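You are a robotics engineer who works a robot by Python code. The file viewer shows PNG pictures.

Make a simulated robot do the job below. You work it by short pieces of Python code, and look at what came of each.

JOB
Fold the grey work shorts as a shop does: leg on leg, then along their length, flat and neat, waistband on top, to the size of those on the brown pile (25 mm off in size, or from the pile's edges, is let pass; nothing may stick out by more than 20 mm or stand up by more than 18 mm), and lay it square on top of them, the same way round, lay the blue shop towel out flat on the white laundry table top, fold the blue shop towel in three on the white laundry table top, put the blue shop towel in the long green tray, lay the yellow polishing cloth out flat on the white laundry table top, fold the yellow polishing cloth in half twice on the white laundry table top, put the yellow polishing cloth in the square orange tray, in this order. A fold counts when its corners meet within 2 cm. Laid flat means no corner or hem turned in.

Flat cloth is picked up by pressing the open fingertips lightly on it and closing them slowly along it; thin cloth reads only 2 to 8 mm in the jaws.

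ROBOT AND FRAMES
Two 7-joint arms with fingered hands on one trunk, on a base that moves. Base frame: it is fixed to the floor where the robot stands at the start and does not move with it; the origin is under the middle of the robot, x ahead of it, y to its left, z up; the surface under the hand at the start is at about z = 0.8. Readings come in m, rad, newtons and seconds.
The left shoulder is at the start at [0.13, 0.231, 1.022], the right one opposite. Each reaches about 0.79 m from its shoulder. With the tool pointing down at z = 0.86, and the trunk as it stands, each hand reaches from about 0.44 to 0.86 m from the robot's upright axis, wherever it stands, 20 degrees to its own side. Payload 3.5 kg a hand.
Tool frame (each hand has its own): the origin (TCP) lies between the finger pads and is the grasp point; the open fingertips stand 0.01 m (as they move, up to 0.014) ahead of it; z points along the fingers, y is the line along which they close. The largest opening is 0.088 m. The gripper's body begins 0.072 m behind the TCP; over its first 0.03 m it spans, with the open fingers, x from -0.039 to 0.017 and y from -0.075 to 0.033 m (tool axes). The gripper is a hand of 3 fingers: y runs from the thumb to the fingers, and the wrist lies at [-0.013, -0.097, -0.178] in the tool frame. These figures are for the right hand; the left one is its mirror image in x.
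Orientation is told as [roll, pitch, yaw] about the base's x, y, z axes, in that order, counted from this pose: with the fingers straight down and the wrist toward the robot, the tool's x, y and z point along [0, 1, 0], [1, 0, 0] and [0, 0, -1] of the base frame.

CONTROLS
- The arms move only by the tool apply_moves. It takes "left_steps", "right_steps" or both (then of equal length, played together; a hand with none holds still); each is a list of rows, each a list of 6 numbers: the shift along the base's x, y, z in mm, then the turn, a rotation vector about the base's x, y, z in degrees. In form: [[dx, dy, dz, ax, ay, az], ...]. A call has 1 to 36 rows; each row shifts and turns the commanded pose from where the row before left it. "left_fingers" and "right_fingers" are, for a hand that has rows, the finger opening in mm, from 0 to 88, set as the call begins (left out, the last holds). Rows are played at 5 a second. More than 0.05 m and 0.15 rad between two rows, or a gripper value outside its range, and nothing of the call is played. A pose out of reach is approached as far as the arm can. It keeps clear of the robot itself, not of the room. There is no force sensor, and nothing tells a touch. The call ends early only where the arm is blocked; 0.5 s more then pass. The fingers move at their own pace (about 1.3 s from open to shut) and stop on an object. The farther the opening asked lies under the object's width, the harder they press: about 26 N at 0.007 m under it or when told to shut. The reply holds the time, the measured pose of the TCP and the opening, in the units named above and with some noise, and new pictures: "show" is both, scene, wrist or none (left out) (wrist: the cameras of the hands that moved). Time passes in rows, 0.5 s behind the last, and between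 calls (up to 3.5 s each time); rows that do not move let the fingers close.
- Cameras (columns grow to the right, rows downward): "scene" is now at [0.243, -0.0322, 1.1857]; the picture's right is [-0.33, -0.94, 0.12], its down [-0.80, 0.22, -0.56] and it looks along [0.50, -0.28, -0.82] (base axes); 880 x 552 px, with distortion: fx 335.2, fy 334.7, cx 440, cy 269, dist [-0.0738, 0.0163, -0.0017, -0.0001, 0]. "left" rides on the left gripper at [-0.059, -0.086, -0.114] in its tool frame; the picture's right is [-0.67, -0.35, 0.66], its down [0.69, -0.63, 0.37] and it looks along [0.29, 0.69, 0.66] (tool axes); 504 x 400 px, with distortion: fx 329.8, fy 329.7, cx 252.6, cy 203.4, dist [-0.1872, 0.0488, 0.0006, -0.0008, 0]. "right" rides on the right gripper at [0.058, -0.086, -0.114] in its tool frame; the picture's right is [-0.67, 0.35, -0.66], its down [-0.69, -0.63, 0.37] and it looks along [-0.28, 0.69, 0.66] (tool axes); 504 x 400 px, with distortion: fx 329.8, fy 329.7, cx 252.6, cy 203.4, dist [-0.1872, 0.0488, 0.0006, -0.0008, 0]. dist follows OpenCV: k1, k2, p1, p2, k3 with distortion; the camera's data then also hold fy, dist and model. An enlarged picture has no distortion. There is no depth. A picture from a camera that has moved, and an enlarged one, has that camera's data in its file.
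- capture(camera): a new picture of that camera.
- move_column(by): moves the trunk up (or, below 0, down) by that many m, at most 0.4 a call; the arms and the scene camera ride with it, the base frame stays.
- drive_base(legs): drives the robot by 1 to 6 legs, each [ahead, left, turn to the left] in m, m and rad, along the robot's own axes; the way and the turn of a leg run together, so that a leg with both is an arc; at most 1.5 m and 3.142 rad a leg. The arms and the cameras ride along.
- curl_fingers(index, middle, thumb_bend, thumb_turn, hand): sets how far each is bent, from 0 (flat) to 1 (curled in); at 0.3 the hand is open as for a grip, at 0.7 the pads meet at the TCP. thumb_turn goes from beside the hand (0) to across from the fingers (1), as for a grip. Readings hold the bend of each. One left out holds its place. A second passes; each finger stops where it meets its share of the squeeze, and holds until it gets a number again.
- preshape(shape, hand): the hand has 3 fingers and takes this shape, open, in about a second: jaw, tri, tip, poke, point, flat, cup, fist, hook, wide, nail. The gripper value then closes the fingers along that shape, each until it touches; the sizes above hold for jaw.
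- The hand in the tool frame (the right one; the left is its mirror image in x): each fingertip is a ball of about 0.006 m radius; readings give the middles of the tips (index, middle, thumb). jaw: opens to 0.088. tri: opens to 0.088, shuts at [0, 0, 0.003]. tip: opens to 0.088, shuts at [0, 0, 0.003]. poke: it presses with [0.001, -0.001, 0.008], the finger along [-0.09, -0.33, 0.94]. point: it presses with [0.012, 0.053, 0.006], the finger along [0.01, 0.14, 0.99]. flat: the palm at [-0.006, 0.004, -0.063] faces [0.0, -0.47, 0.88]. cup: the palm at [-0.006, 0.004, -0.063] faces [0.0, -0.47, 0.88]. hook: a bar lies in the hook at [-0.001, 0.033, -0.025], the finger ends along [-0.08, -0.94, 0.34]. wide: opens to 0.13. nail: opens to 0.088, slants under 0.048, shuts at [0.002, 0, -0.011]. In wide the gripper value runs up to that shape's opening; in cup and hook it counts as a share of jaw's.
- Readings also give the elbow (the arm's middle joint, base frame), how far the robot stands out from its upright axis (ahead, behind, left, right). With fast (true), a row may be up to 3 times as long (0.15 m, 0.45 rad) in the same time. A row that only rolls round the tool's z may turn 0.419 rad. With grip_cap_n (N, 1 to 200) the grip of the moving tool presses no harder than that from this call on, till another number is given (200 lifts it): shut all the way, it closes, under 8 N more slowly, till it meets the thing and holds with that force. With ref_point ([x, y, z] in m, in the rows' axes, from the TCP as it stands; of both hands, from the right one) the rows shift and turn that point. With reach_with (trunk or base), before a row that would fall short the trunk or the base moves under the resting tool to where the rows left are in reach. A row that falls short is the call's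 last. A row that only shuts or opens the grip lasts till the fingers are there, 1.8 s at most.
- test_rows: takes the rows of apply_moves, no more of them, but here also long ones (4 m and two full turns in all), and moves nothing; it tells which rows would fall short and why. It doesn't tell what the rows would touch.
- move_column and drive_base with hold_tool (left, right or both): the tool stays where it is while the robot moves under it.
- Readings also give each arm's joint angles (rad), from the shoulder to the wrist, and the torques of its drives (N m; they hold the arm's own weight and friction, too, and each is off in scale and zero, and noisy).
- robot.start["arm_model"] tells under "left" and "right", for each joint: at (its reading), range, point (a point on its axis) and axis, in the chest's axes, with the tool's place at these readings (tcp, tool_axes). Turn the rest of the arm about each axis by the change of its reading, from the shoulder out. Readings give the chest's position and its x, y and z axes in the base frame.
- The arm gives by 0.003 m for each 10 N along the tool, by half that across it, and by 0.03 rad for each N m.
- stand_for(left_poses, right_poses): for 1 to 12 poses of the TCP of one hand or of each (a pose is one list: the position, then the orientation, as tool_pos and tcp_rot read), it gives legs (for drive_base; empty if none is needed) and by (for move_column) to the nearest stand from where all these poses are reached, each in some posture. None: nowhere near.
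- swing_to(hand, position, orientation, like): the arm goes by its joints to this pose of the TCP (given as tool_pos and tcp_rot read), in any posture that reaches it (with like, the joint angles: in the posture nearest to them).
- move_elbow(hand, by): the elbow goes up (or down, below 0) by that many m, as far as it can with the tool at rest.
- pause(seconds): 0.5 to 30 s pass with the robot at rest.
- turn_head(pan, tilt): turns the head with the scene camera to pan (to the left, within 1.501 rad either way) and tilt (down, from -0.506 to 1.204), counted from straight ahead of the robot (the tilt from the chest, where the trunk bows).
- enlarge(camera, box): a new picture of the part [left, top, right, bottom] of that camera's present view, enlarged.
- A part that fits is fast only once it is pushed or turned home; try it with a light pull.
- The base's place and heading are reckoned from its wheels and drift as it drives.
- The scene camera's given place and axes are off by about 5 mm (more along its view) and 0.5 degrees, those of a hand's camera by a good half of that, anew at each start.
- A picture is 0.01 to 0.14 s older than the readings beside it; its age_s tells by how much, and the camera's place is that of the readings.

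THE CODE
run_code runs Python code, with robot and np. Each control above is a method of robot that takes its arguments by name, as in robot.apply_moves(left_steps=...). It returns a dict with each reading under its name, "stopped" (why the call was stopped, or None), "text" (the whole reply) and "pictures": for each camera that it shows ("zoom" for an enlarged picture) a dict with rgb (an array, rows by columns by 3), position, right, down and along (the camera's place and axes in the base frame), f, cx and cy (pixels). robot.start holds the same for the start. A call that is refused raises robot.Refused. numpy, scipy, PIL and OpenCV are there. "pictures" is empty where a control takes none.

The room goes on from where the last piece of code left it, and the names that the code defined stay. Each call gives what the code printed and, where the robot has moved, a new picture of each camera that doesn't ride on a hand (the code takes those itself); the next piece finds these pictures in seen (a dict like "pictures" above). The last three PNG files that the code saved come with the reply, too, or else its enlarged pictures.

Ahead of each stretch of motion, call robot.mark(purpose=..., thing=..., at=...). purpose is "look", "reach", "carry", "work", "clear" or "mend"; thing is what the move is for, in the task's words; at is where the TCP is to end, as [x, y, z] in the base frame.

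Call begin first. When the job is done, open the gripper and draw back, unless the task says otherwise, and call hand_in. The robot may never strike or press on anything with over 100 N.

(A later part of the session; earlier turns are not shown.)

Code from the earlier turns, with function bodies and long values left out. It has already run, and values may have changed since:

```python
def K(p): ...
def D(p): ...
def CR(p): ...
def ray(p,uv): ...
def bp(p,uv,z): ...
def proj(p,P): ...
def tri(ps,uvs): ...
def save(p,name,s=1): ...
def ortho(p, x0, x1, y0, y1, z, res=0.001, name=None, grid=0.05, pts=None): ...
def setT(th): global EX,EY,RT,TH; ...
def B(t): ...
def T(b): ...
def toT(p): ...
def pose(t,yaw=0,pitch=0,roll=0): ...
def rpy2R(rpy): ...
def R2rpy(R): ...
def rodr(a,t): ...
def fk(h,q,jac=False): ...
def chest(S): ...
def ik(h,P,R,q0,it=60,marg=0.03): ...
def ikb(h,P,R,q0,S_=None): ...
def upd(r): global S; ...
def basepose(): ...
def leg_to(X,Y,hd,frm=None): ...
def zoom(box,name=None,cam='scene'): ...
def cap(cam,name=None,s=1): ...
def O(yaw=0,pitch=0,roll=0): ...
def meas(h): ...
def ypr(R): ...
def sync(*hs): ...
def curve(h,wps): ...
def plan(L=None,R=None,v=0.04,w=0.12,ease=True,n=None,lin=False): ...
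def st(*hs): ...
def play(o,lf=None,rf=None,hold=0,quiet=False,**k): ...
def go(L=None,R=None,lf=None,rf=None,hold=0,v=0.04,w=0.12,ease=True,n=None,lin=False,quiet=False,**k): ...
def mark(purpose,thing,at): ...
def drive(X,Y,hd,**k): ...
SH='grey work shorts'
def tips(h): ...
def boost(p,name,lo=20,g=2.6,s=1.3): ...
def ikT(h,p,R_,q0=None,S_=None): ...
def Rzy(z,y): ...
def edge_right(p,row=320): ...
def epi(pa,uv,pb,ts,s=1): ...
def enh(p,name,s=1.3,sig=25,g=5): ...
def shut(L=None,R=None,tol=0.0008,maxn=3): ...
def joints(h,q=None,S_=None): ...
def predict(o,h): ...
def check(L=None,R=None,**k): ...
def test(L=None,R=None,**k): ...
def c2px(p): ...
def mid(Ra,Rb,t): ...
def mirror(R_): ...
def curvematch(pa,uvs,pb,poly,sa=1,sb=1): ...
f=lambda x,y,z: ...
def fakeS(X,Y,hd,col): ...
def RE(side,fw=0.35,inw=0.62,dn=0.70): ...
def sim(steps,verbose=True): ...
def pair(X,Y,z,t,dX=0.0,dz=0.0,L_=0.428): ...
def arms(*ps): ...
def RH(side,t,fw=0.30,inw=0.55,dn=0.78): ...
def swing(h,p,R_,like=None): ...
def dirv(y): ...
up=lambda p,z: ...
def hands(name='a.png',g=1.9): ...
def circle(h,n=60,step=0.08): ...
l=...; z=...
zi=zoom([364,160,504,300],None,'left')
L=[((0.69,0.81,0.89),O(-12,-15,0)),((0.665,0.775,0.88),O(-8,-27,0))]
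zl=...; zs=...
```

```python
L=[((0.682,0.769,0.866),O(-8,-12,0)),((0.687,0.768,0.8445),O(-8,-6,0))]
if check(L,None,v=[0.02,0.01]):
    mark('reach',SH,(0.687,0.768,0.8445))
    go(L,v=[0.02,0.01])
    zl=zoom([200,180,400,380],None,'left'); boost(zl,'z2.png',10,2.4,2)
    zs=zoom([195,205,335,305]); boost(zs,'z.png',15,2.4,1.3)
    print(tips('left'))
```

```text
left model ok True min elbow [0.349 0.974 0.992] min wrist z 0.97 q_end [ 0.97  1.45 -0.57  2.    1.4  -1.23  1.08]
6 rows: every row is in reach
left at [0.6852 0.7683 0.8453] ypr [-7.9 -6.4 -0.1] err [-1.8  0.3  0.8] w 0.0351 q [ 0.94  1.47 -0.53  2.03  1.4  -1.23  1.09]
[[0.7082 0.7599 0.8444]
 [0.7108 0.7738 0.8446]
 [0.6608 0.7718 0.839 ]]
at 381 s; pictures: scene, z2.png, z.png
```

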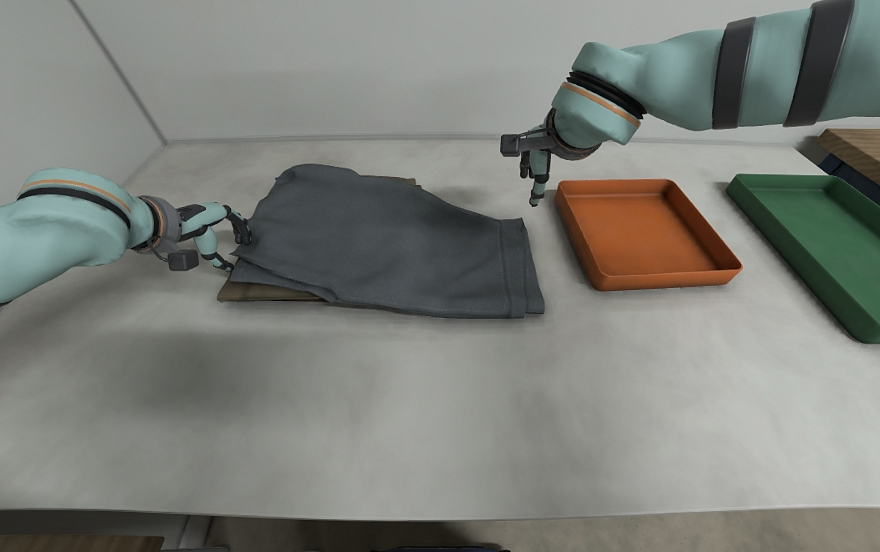

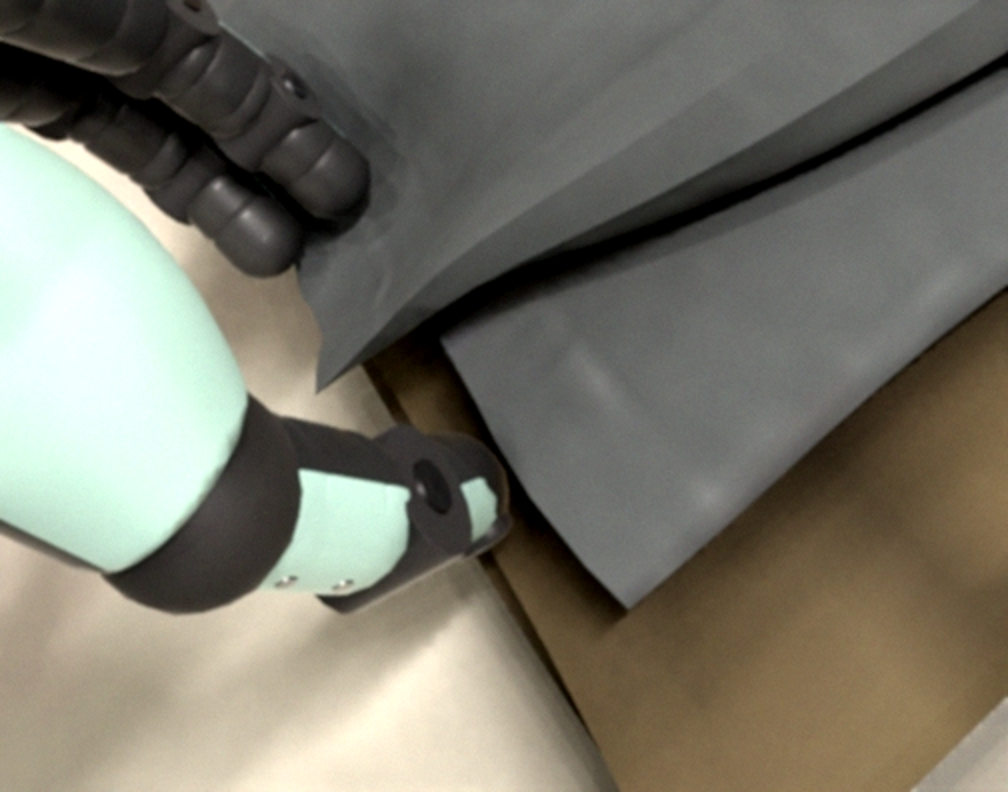

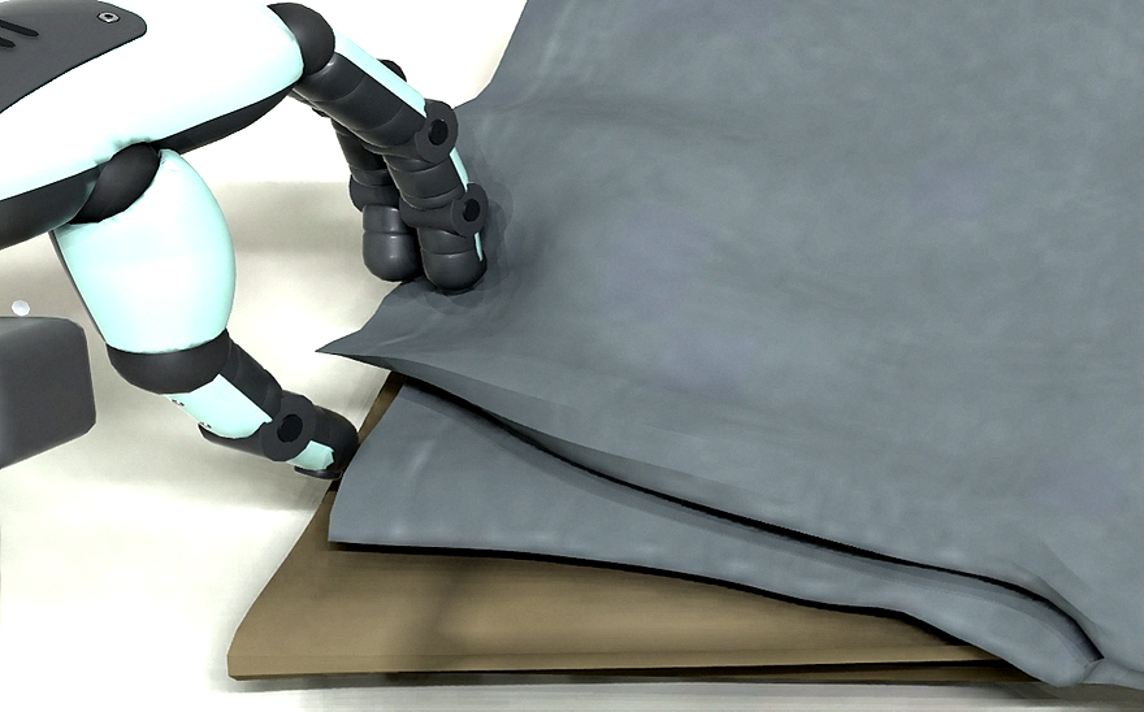

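```python
go(L=[((0.687,0.765,0.8445),O(-8,-6,0))],lf=0,quiet=True)
shut(L=1)
zl=zoom([200,180,400,380],None,'left'); boost(zl,'z2.png',10,2.4,2)
zs=zoom([195,205,335,305]); boost(zs,'z.png',15,2.4,1.3)
```

```text
left at [0.6857 0.7634 0.8449] ypr [-7.9 -6.6 -0.3] err [-1.3 -1.6  0.4] w 0.0002 q [ 0.95  1.46 -0.53  2.04  1.38 -1.24  1.11]
[[[-0.0049, 0.0117, 0.0036], [0.0094, 0.0057, 0.0033], [0.0, -0.0088, 0.0031]]]
at 384 s; pictures: scene, z2.png, z.png
```

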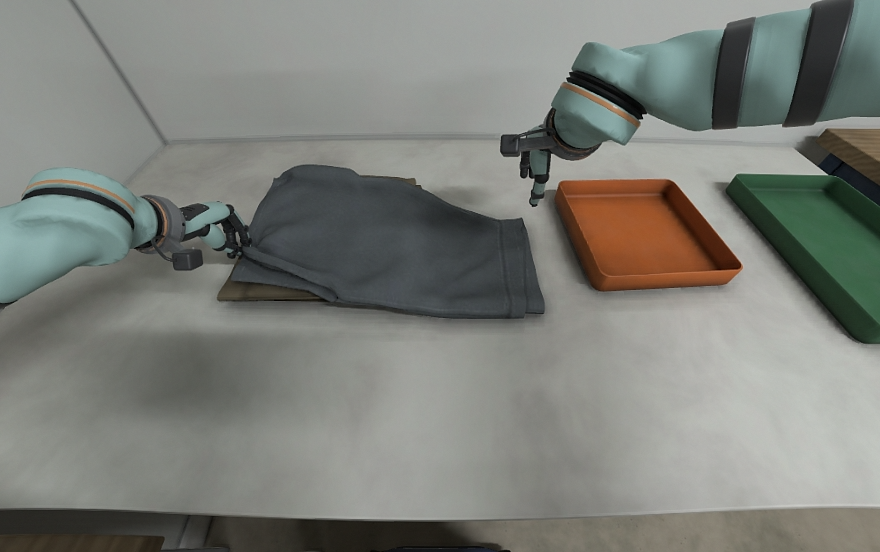

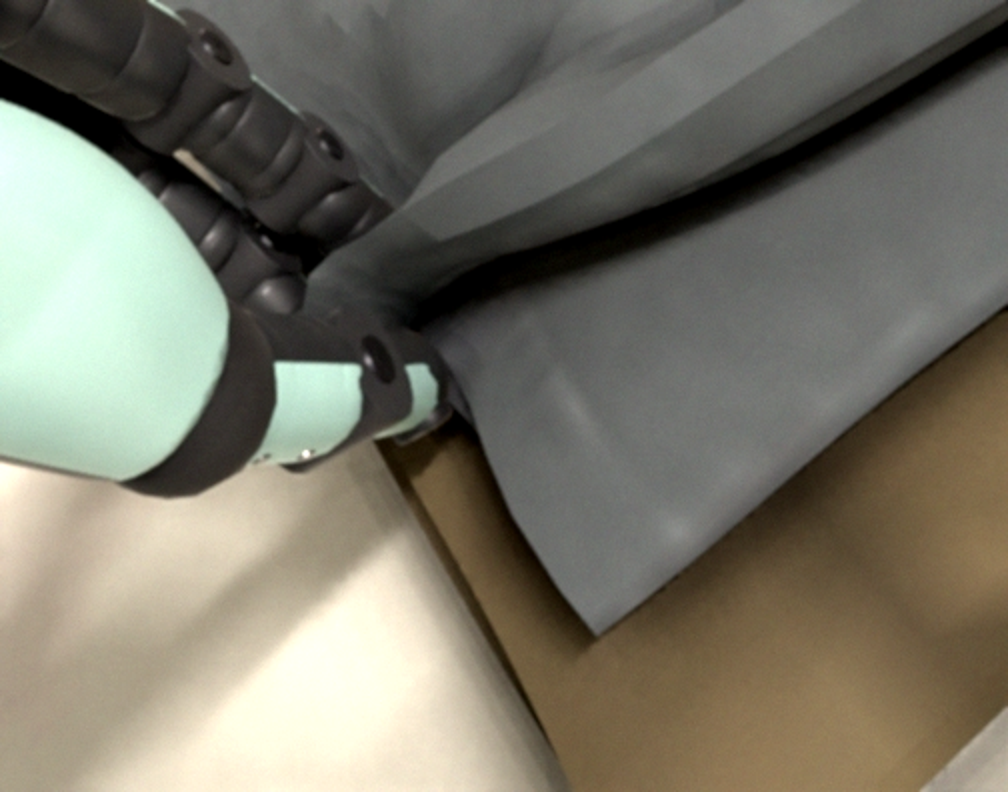

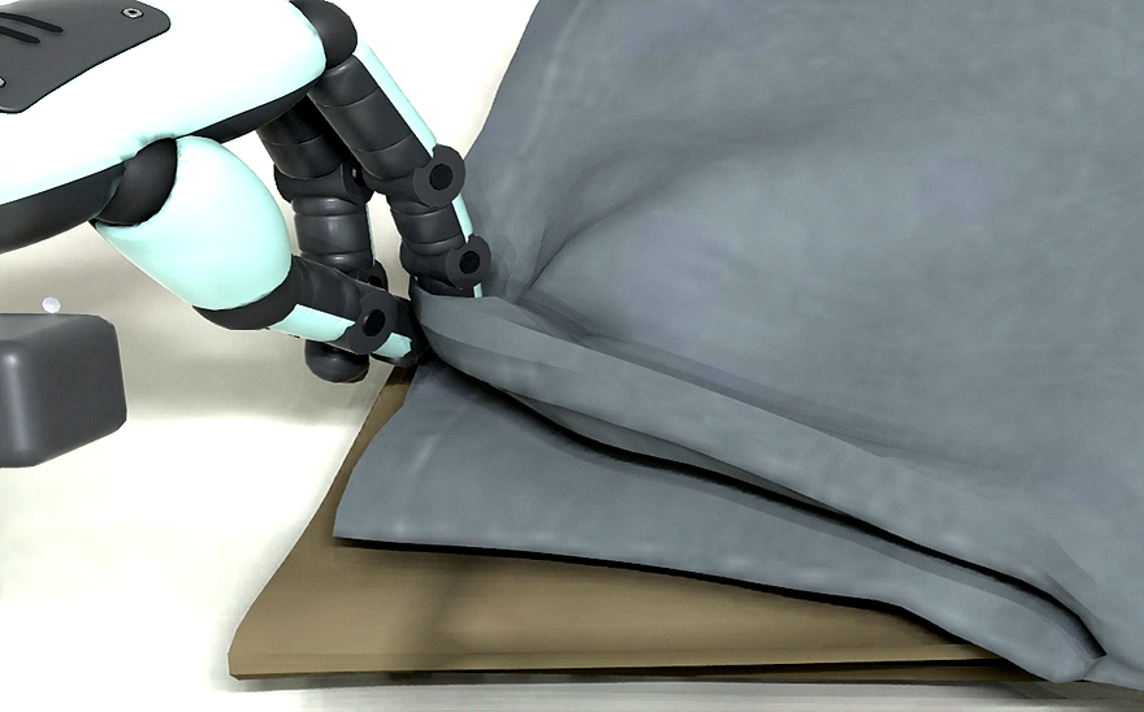

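```python
mark('work',SH,(0.668,0.761,0.851))
go(L=[((0.681,0.763,0.853),O(-8,-8,0)),((0.668,0.761,0.852),O(-8,-14,0))],v=0.008)
zl=zoom([200,180,400,380],None,'left'); boost(zl,'z2.png',10,2.4,2)
zs=zoom([195,155,415,315]); boost(zs,'z.png',15,2.4,1.3)
```

```text
left at [0.6675 0.7589 0.8532] ypr [ -7.9 -14.3  -0.2] err [-0.5 -2.1  1.2] w 0.0002 q [ 0.78  1.56 -0.44  2.19  1.17 -1.09  1.24]
at 385 s; pictures: scene, z2.png, z.png
```

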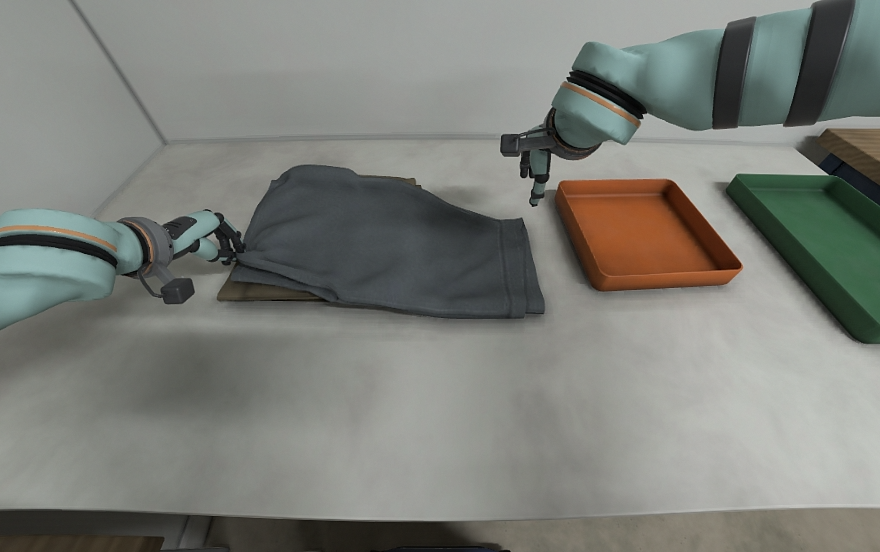

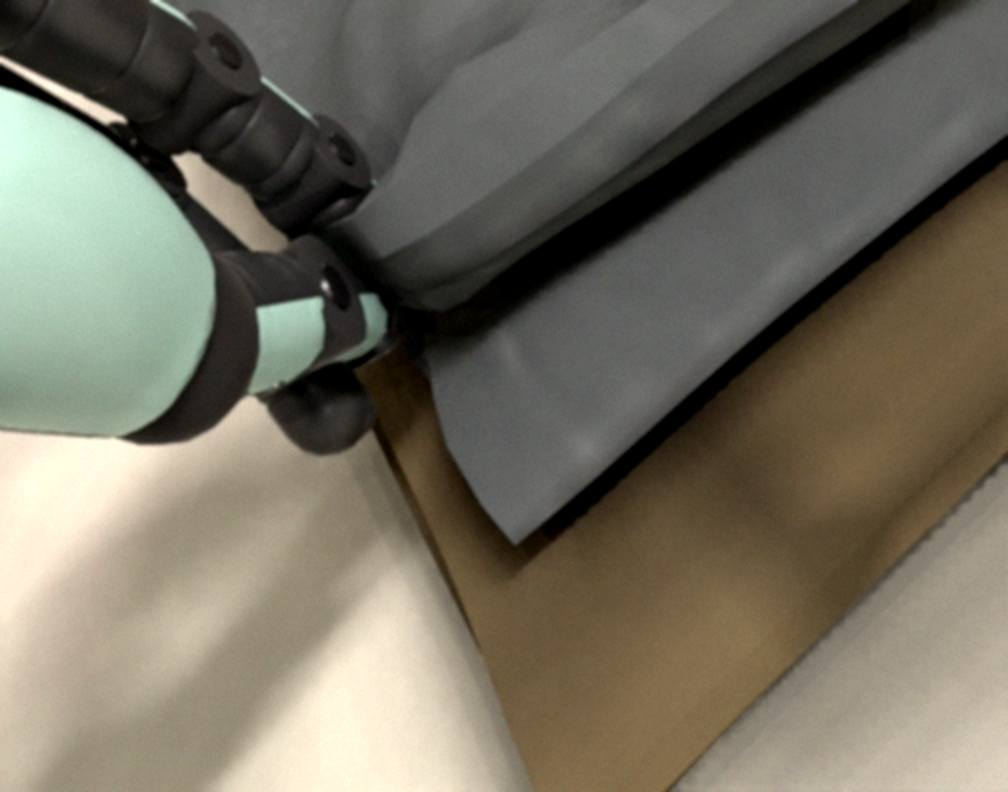

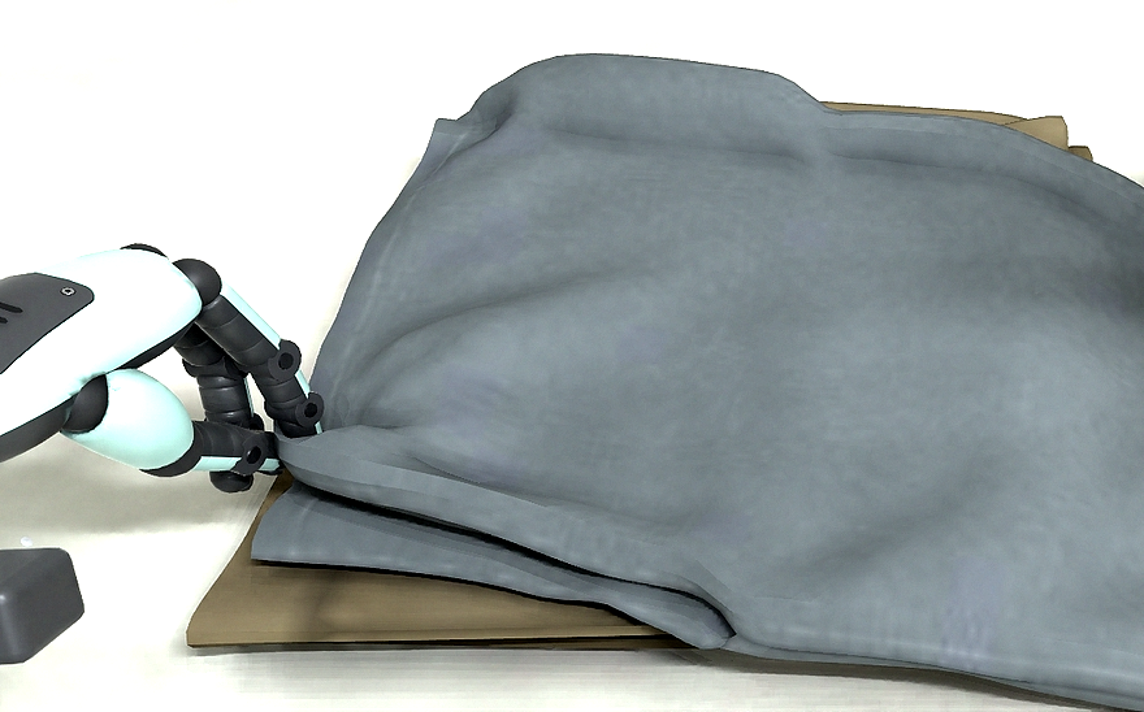

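```python
L=[((0.648,0.762,0.853),O(-8,-8,0)),((0.612,0.764,0.852),O(-8,-3,0)),((0.60,0.78,0.885),O(-8,-3,0))]
if check(L,None,v=[0.006,0.015,0.025]):
    mark('clear',SH,(0.60,0.78,0.885))
    go(L,v=[0.006,0.015,0.025],lf=44)
zl=zoom([230,60,480,280],None,'left'); boost(zl,'z2.png',10,2.4,2)
zs=zoom([195,155,415,315]); boost(zs,'z.png',15,2.4,1.3)
```

```text
left model ok True min elbow [0.321 0.986 0.999] min wrist z 0.966 q_end [ 0.77  1.88 -0.4   2.27  1.59 -1.04  1.13]
9 rows: every row is in reach
left at [0.5981 0.7809 0.8869] ypr [-7.9 -3.4  0.1] err [-1.9  0.9  1.9] w 0.0442 q [ 0.75  1.94 -0.39  2.29  1.58 -0.97  1.14]
at 388 s; pictures: scene, z2.png, z.png
```

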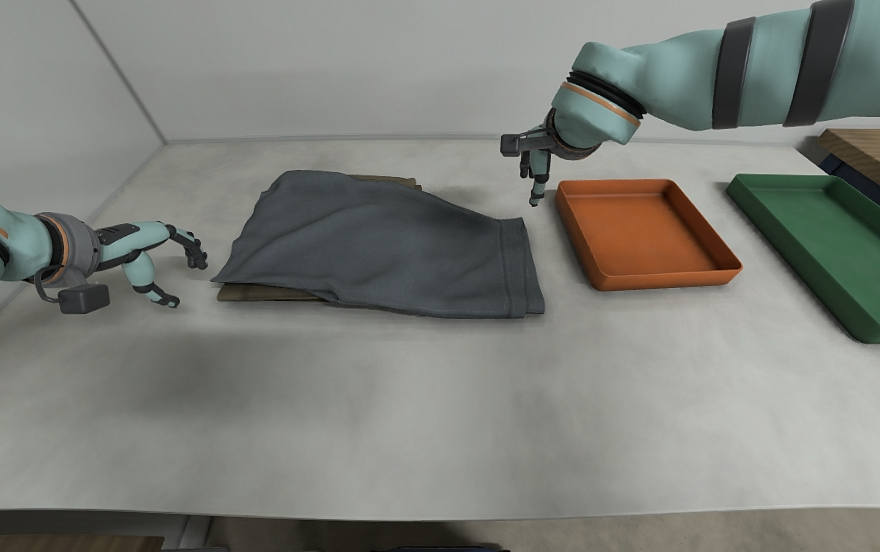

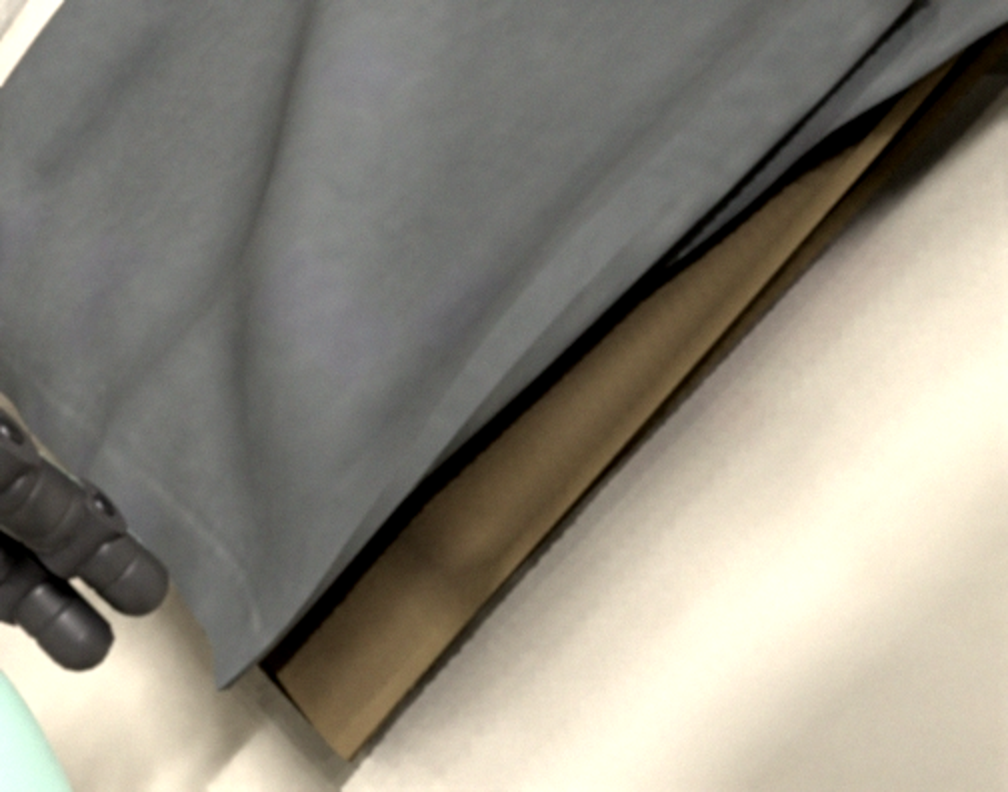

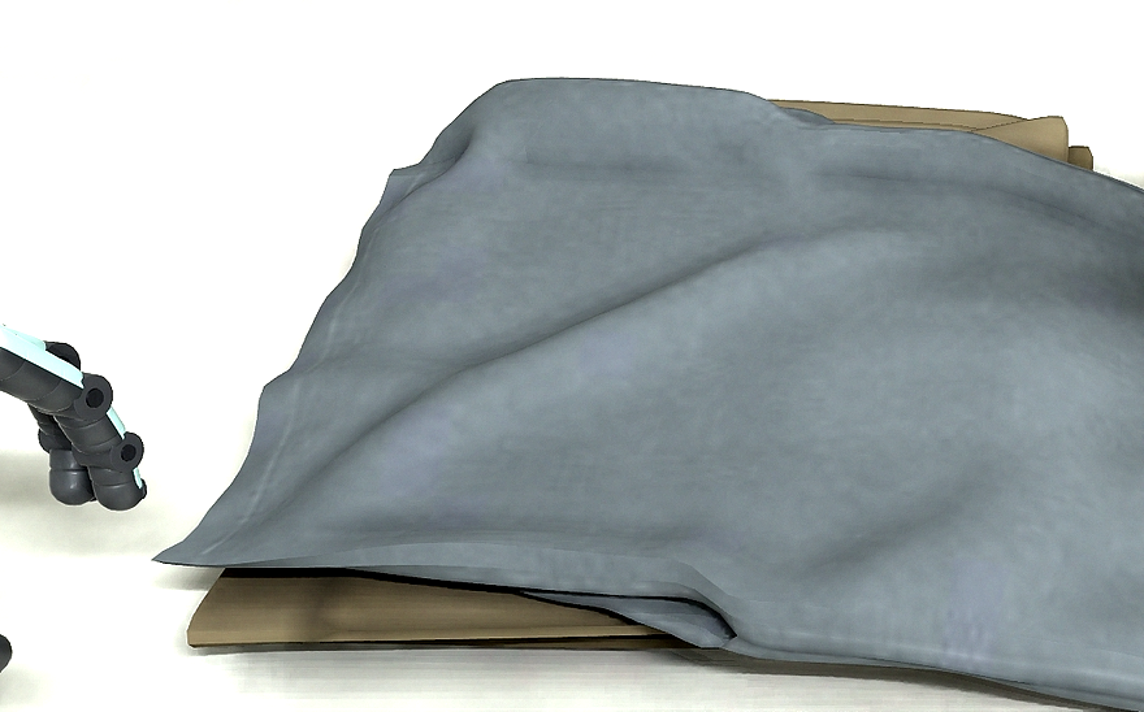

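```python
X,e=tri([zs,zl],[np.array((152,560))/1.3,np.array((222,688))/2]); print('I2',X.round(4),e)
print('H2',bp(zs,np.array((391,171))/1.3,0.84).round(3))
ps=cap('scene'); ortho(ps,0.53,0.98,0.22,0.87,0.838,0.0007,'o.png')
l=cap('left');r=cap('right')
boost({'rgb':np.hstack([l['rgb'],r['rgb']])},'a.png',5,1.8,1.5)
```

```text
I2 [0.6276 0.784  0.847 ] [0.25350450815701303, 0.27324446327476776]
H2 [0.836 0.786 0.84 ]
at 388 s; pictures: o.png, a.png
```

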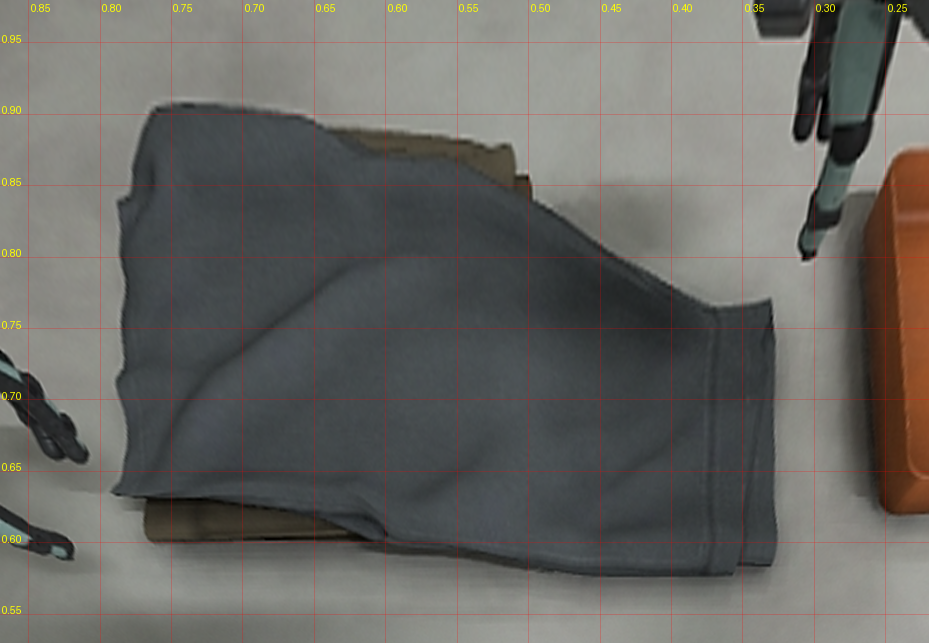

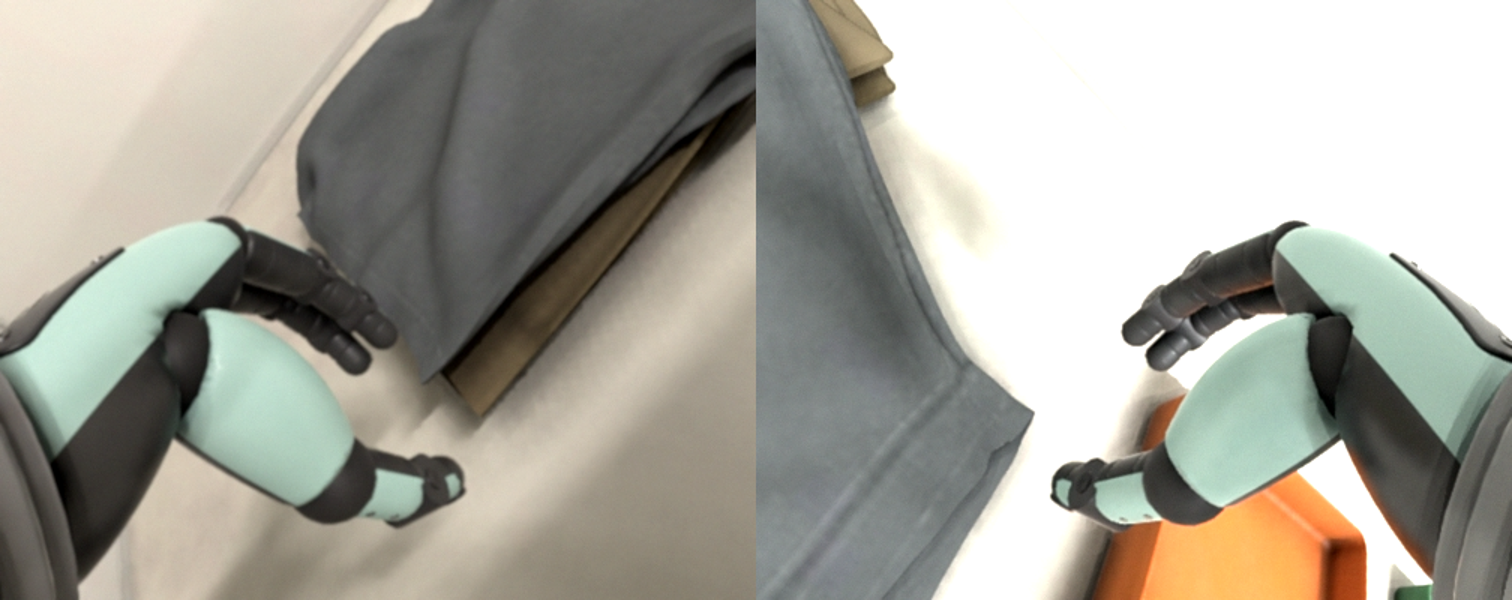

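```python
L=[((0.68,0.82,0.91),O(-25,-5,0)),((0.77,0.84,0.90),O(-48,-12,0)),((0.83,0.83,0.875),O(-65,-20,0))]
print(check(L,None,v=0.04))
sim([('arms',L,None)])
```

```text
left model ok False min elbow [0.426 0.923 0.973] min wrist z 0.979 q_end [ 1.67  0.84 -0.4   0.07  2.37 -1.9  -0.96]
10 rows: left hand would fall short: row 9, 10 (row 9: the arm is stretched; short by 0.006 m and 0.035 rad; the last pose is in reach with the trunk moved by -0.05 m; with reach_with the robot looks for a place from which the rows are in reach)
False
  left False elbow [0.429 0.92  0.973] wristz 0.979 Ymax 0.99 [ 1.67  0.84 -0.42  0.08  2.38 -1.9  -0.96]
at 388 s; pictures: scene
```

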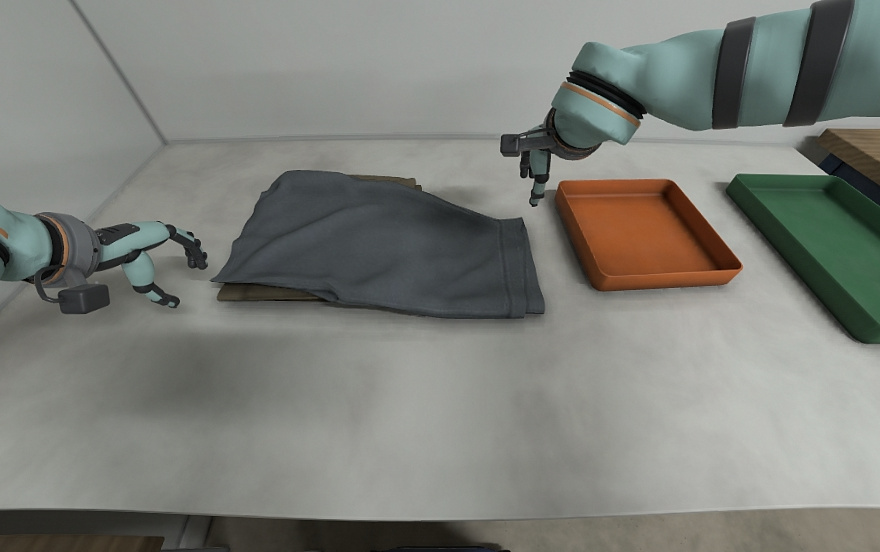

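```python
def camat(h,pos,R):
    base=cap(h); p0,Rm=meas(h)
    q=dict(base); Rr=R@Rm.T
    q['position']=np.array(pos)+Rr@(np.array(base['position'])-p0)
    for k in ('right','down','along'): q[k]=Rr@np.array(base[k])
    return q
for pos,R_ in [((0.80,0.84,0.86),O(-45,-20,0)),((0.80,0.83,0.85),O(-50,-25,0)),((0.81,0.84,0.85),O(-40,-25,0))]:
    q=camat('left',pos,R_); print(np.round(q['position'],3),proj(q,np.array([[0.86,0.78,0.835],[0.75,0.775,0.835]])).round())
    check([((0.68,0.82,0.90),O(-22,-8,0)),(pos,R_)],None)
```

```text
[0.673 0.883 0.938] [[273. 208.]
 [415. 165.]]
left model ok True min elbow [0.421 0.92  0.943] min wrist z 0.964 q_end [ 1.13  1.1  -0.34  1.01  2.22 -1.32 -0.55]
8 rows: every row is in reach
[0.673 0.889 0.917] [[258. 225.]
 [395. 166.]]
left model ok True min elbow [0.425 0.912 0.93 ] min wrist z 0.944 q_end [ 1.11  1.05 -0.29  0.95  2.32 -1.37 -0.69]
9 rows: every row is in reach
[0.675 0.876 0.917] [[285. 198.]
 [434. 152.]]
left model ok True min elbow [0.411 0.923 0.926] min wrist z 0.944 q_end [ 1.05  1.09 -0.29  1.06  2.16 -1.15 -0.58]
7 rows: every row is in reach
at 388 s; pictures: scene
```

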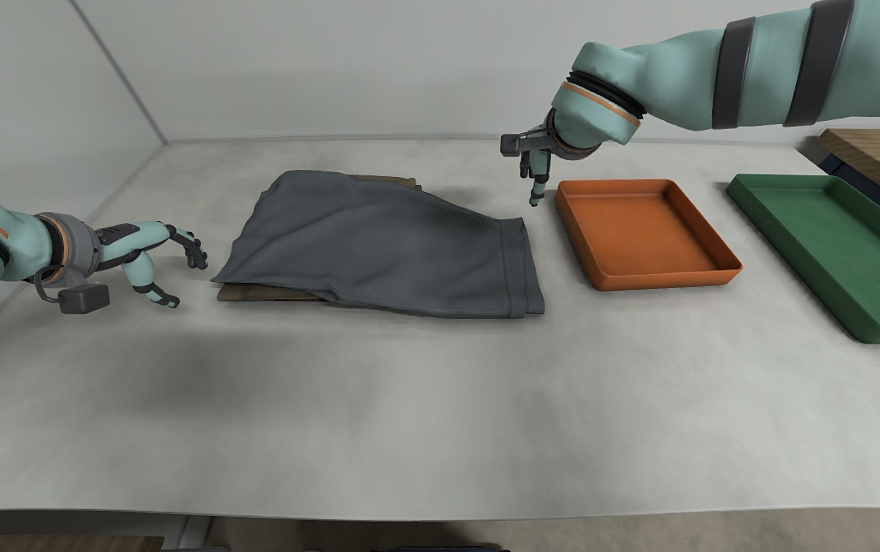

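```python
L=[((0.69,0.82,0.90),O(-22,-8,0)),((0.825,0.838,0.855),O(-43,-22,0))]
if check(L,None):
    mark('reach',SH,(0.825,0.838,0.855))
    go(L)
    l=cap('left'); boost(l,'a.png',5,1.8,2)
    zl=zoom([220,110,400,260],None,'left'); boost(zl,'z2.png',5,3.0,2)
    zs=zoom([235,155,345,235]); boost(zs,'z.png',15,2.4,1.2)
```

```text
left model ok True min elbow [0.44  0.901 0.941] min wrist z 0.955 q_end [ 1.2   1.03 -0.33  0.88  2.17 -1.3  -0.6 ]
8 rows: every row is in reach
left at [0.8227 0.8361 0.8533] ypr [-42.9 -22.1  -0.1] err [-2.3 -1.9 -1.7] w 0.0442 q [ 1.16  1.05 -0.31  0.95  2.17 -1.28 -0.58]
at 390 s; pictures: scene, a.png, z2.png, z.png
```

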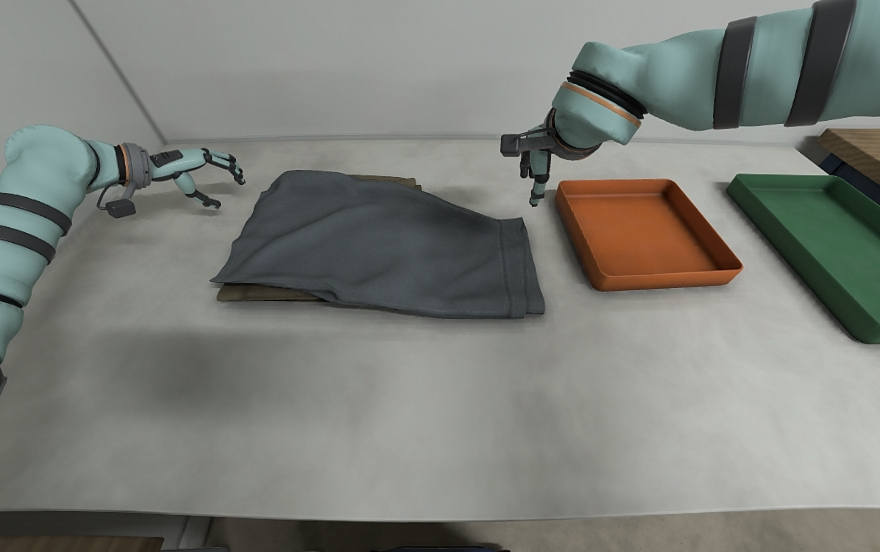

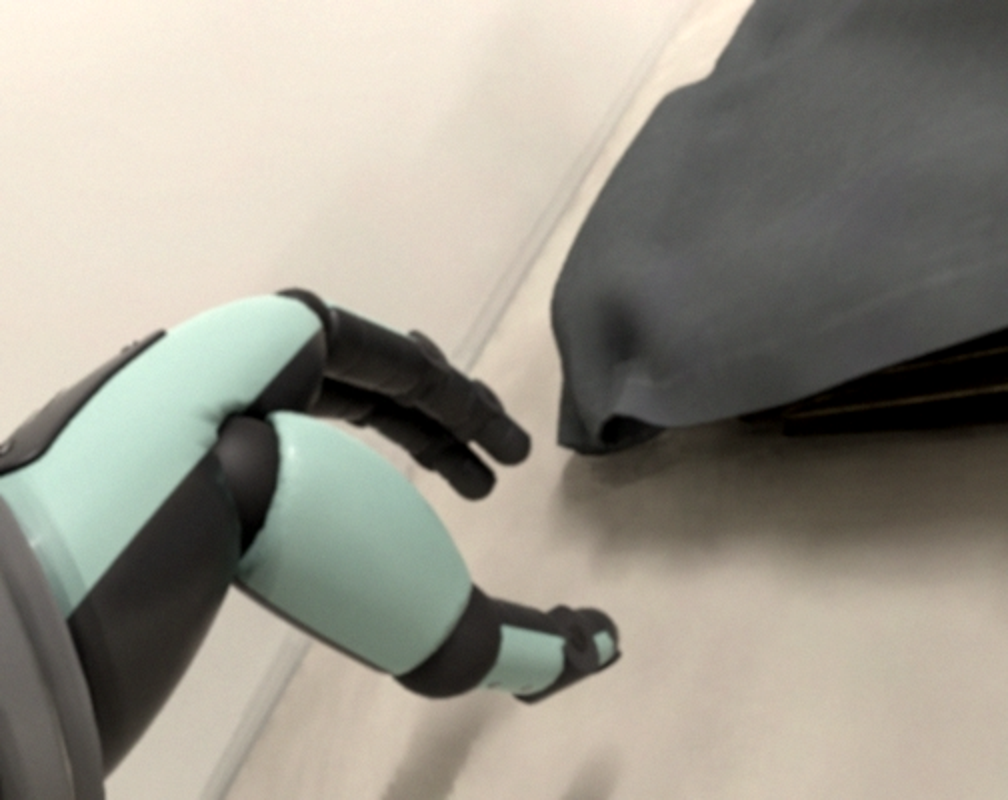

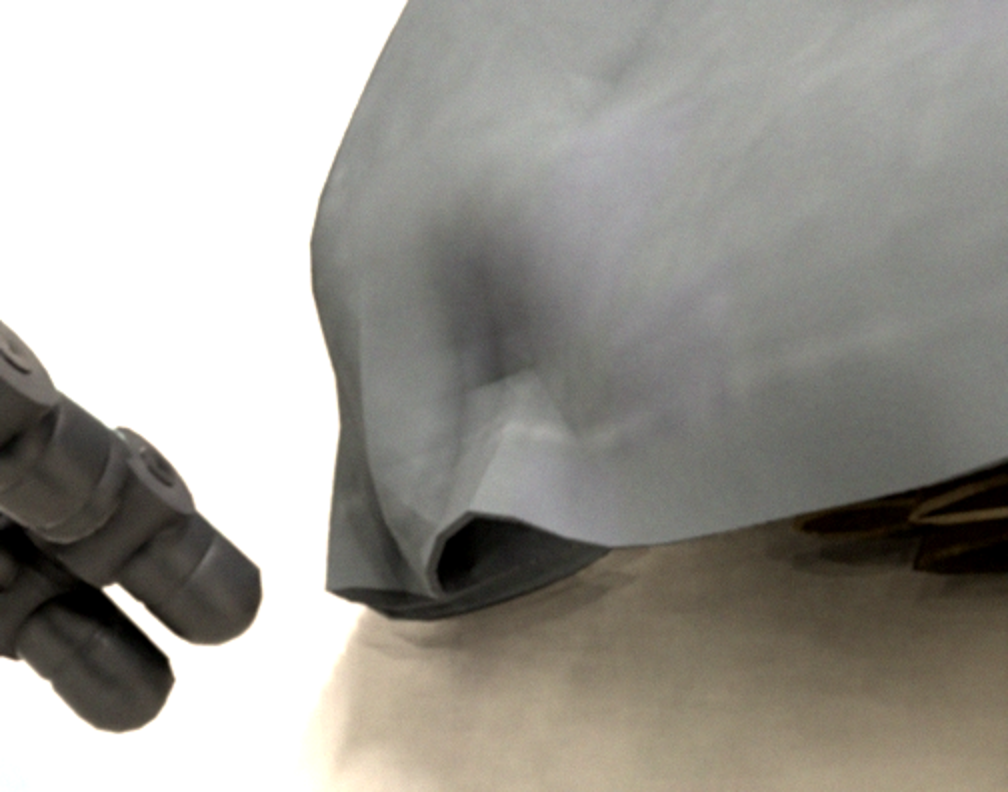

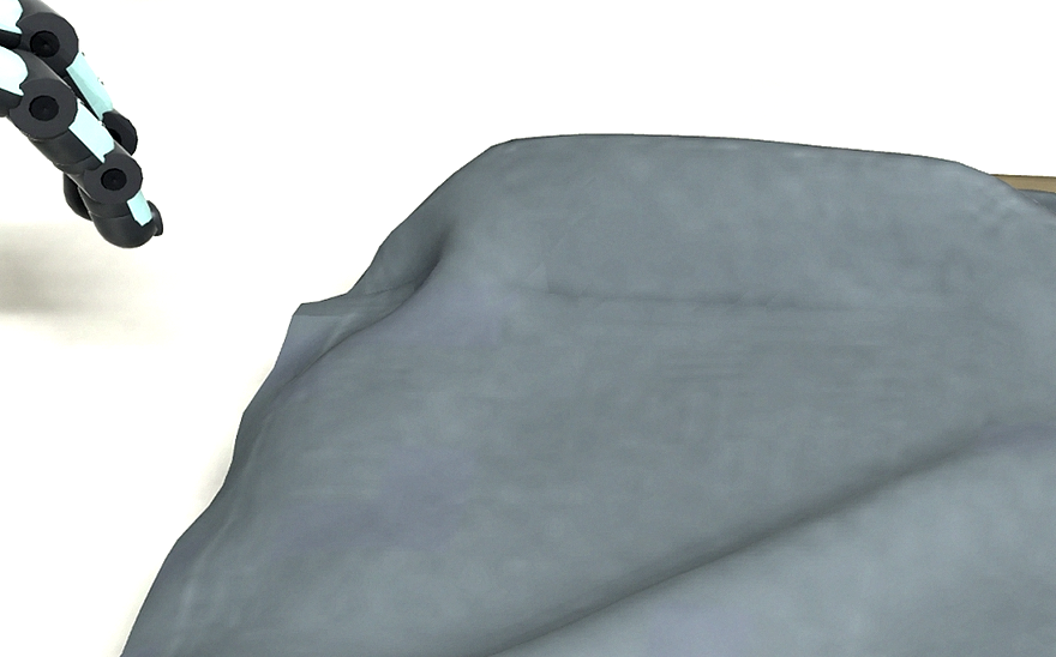

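```python
for n,a,b in [('top',(302,305),(470,512)),('top2',(293,317),(500,514)),('seam',(508,141),(311,243))]:
    X,e=tri([zs,zl],[np.array(a)/1.2,np.array(b)/2]); print(n,X.round(4),np.round(e,1))
for n,b in [('H1',(329,589)),('tip',(435,596)),('low',(610,548))]:
    print(n,[bp(zl,np.array(b)/2,zz_).round(3) for zz_ in (0.815,0.825,0.835)])
zl2=zoom([270,185,345,240],None,'left'); boost(zl2,'z2.png',5,4.0,2)
zl3=zoom([350,140,504,250],None,'left'); boost(zl3,'z3.png',0,5.0,2)
```

```text
top [0.8397 0.787  0.8365] [3.6 4. ]
top2 [0.8352 0.7876 0.8361] [5.2 5.9]
seam [0.8782 0.7462 0.8542] [1.1 1. ]
H1 [array([0.899, 0.777, 0.815]), array([0.881, 0.786, 0.825]), array([0.863, 0.795, 0.835])]
tip [array([0.871, 0.781, 0.815]), array([0.855, 0.79 , 0.825]), array([0.84 , 0.798, 0.835])]
low [array([0.84 , 0.778, 0.815]), array([0.827, 0.786, 0.825]), array([0.814, 0.795, 0.835])]
at 390 s; pictures: z2.png, z3.png
```

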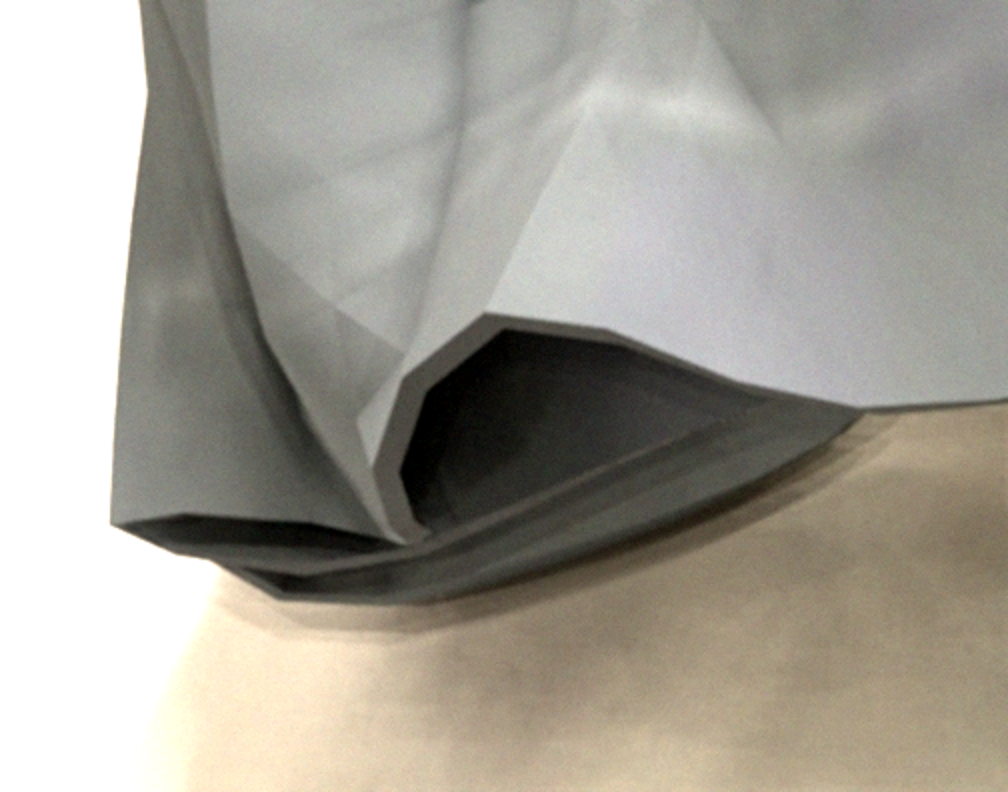

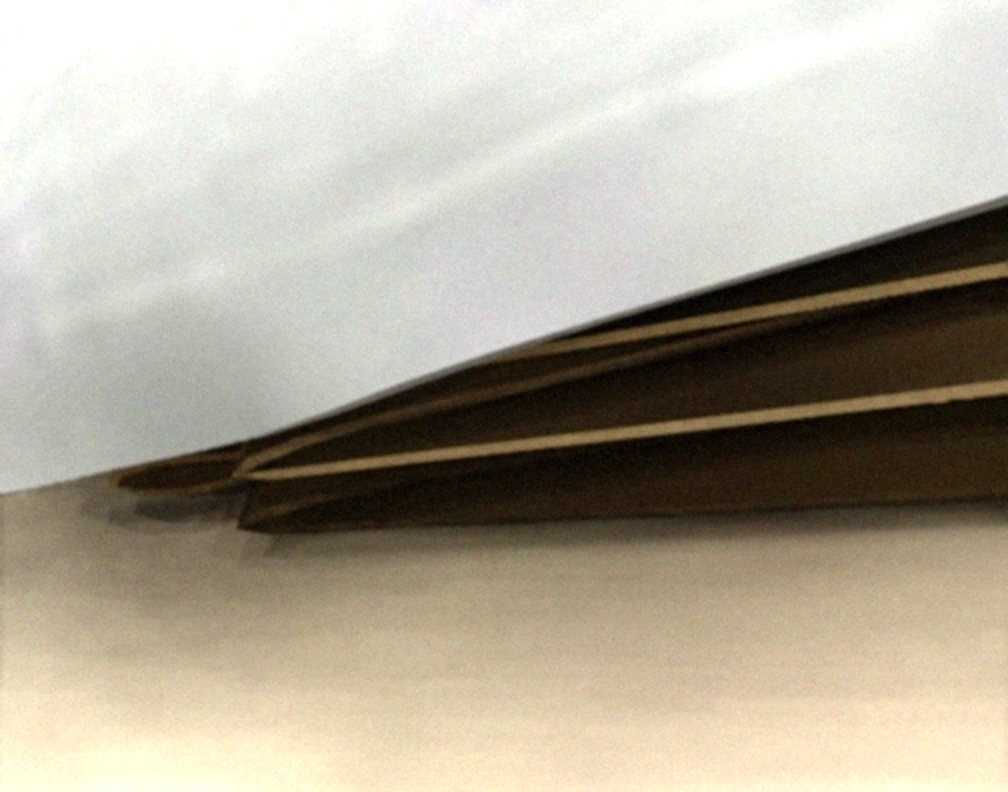

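```python
Rh=O(-43,-24,0)
def tcp_for(tip,R_,off): return np.array(tip)-R_@np.array(off)
off=(0,-0.044,0.002)
W=[tcp_for(t,Rh,off) for t in [(0.832,0.803,0.832),(0.845,0.777,0.830),(0.875,0.776,0.831)]]
print(np.round(W,3))
ok=check([(up(W[0],0.865),Rh)]+[(w,Rh) for w in W],None,v=0.02)
if ok:
    mark('reach',SH,W[0])
    go([((0.845,0.805,0.862),Rh),(W[0],Rh)],v=0.015,lf=76)
    print(tips('left'))
    zl=zoom([230,220,400,370],None,'left'); boost(zl,'z2.png',5,3.0,2)
    zs=zoom([215,145,345,235]); boost(zs,'z.png',15,2.4,1.2)
```

```text
[[0.861 0.776 0.852]
 [0.874 0.75  0.85 ]
 [0.904 0.749 0.851]]
left model ok False min elbow [0.472 0.862 0.936] min wrist z 0.946 q_end [ 1.62  0.69 -0.37  0.19  2.06 -1.25 -0.91]
9 rows: every row is in reach
left at [0.8588 0.7756 0.8526] ypr [-43.1 -23.9   0.2] err [-2.  -0.5  0.9] w 0.0756 q [ 1.26  0.92 -0.36  0.89  2.06 -1.19 -0.57]
[[0.8855 0.7446 0.8685]
 [0.8957 0.7535 0.8683]
 [0.8293 0.8032 0.8326]]
at 392 s; pictures: scene, z2.png, z.png
```

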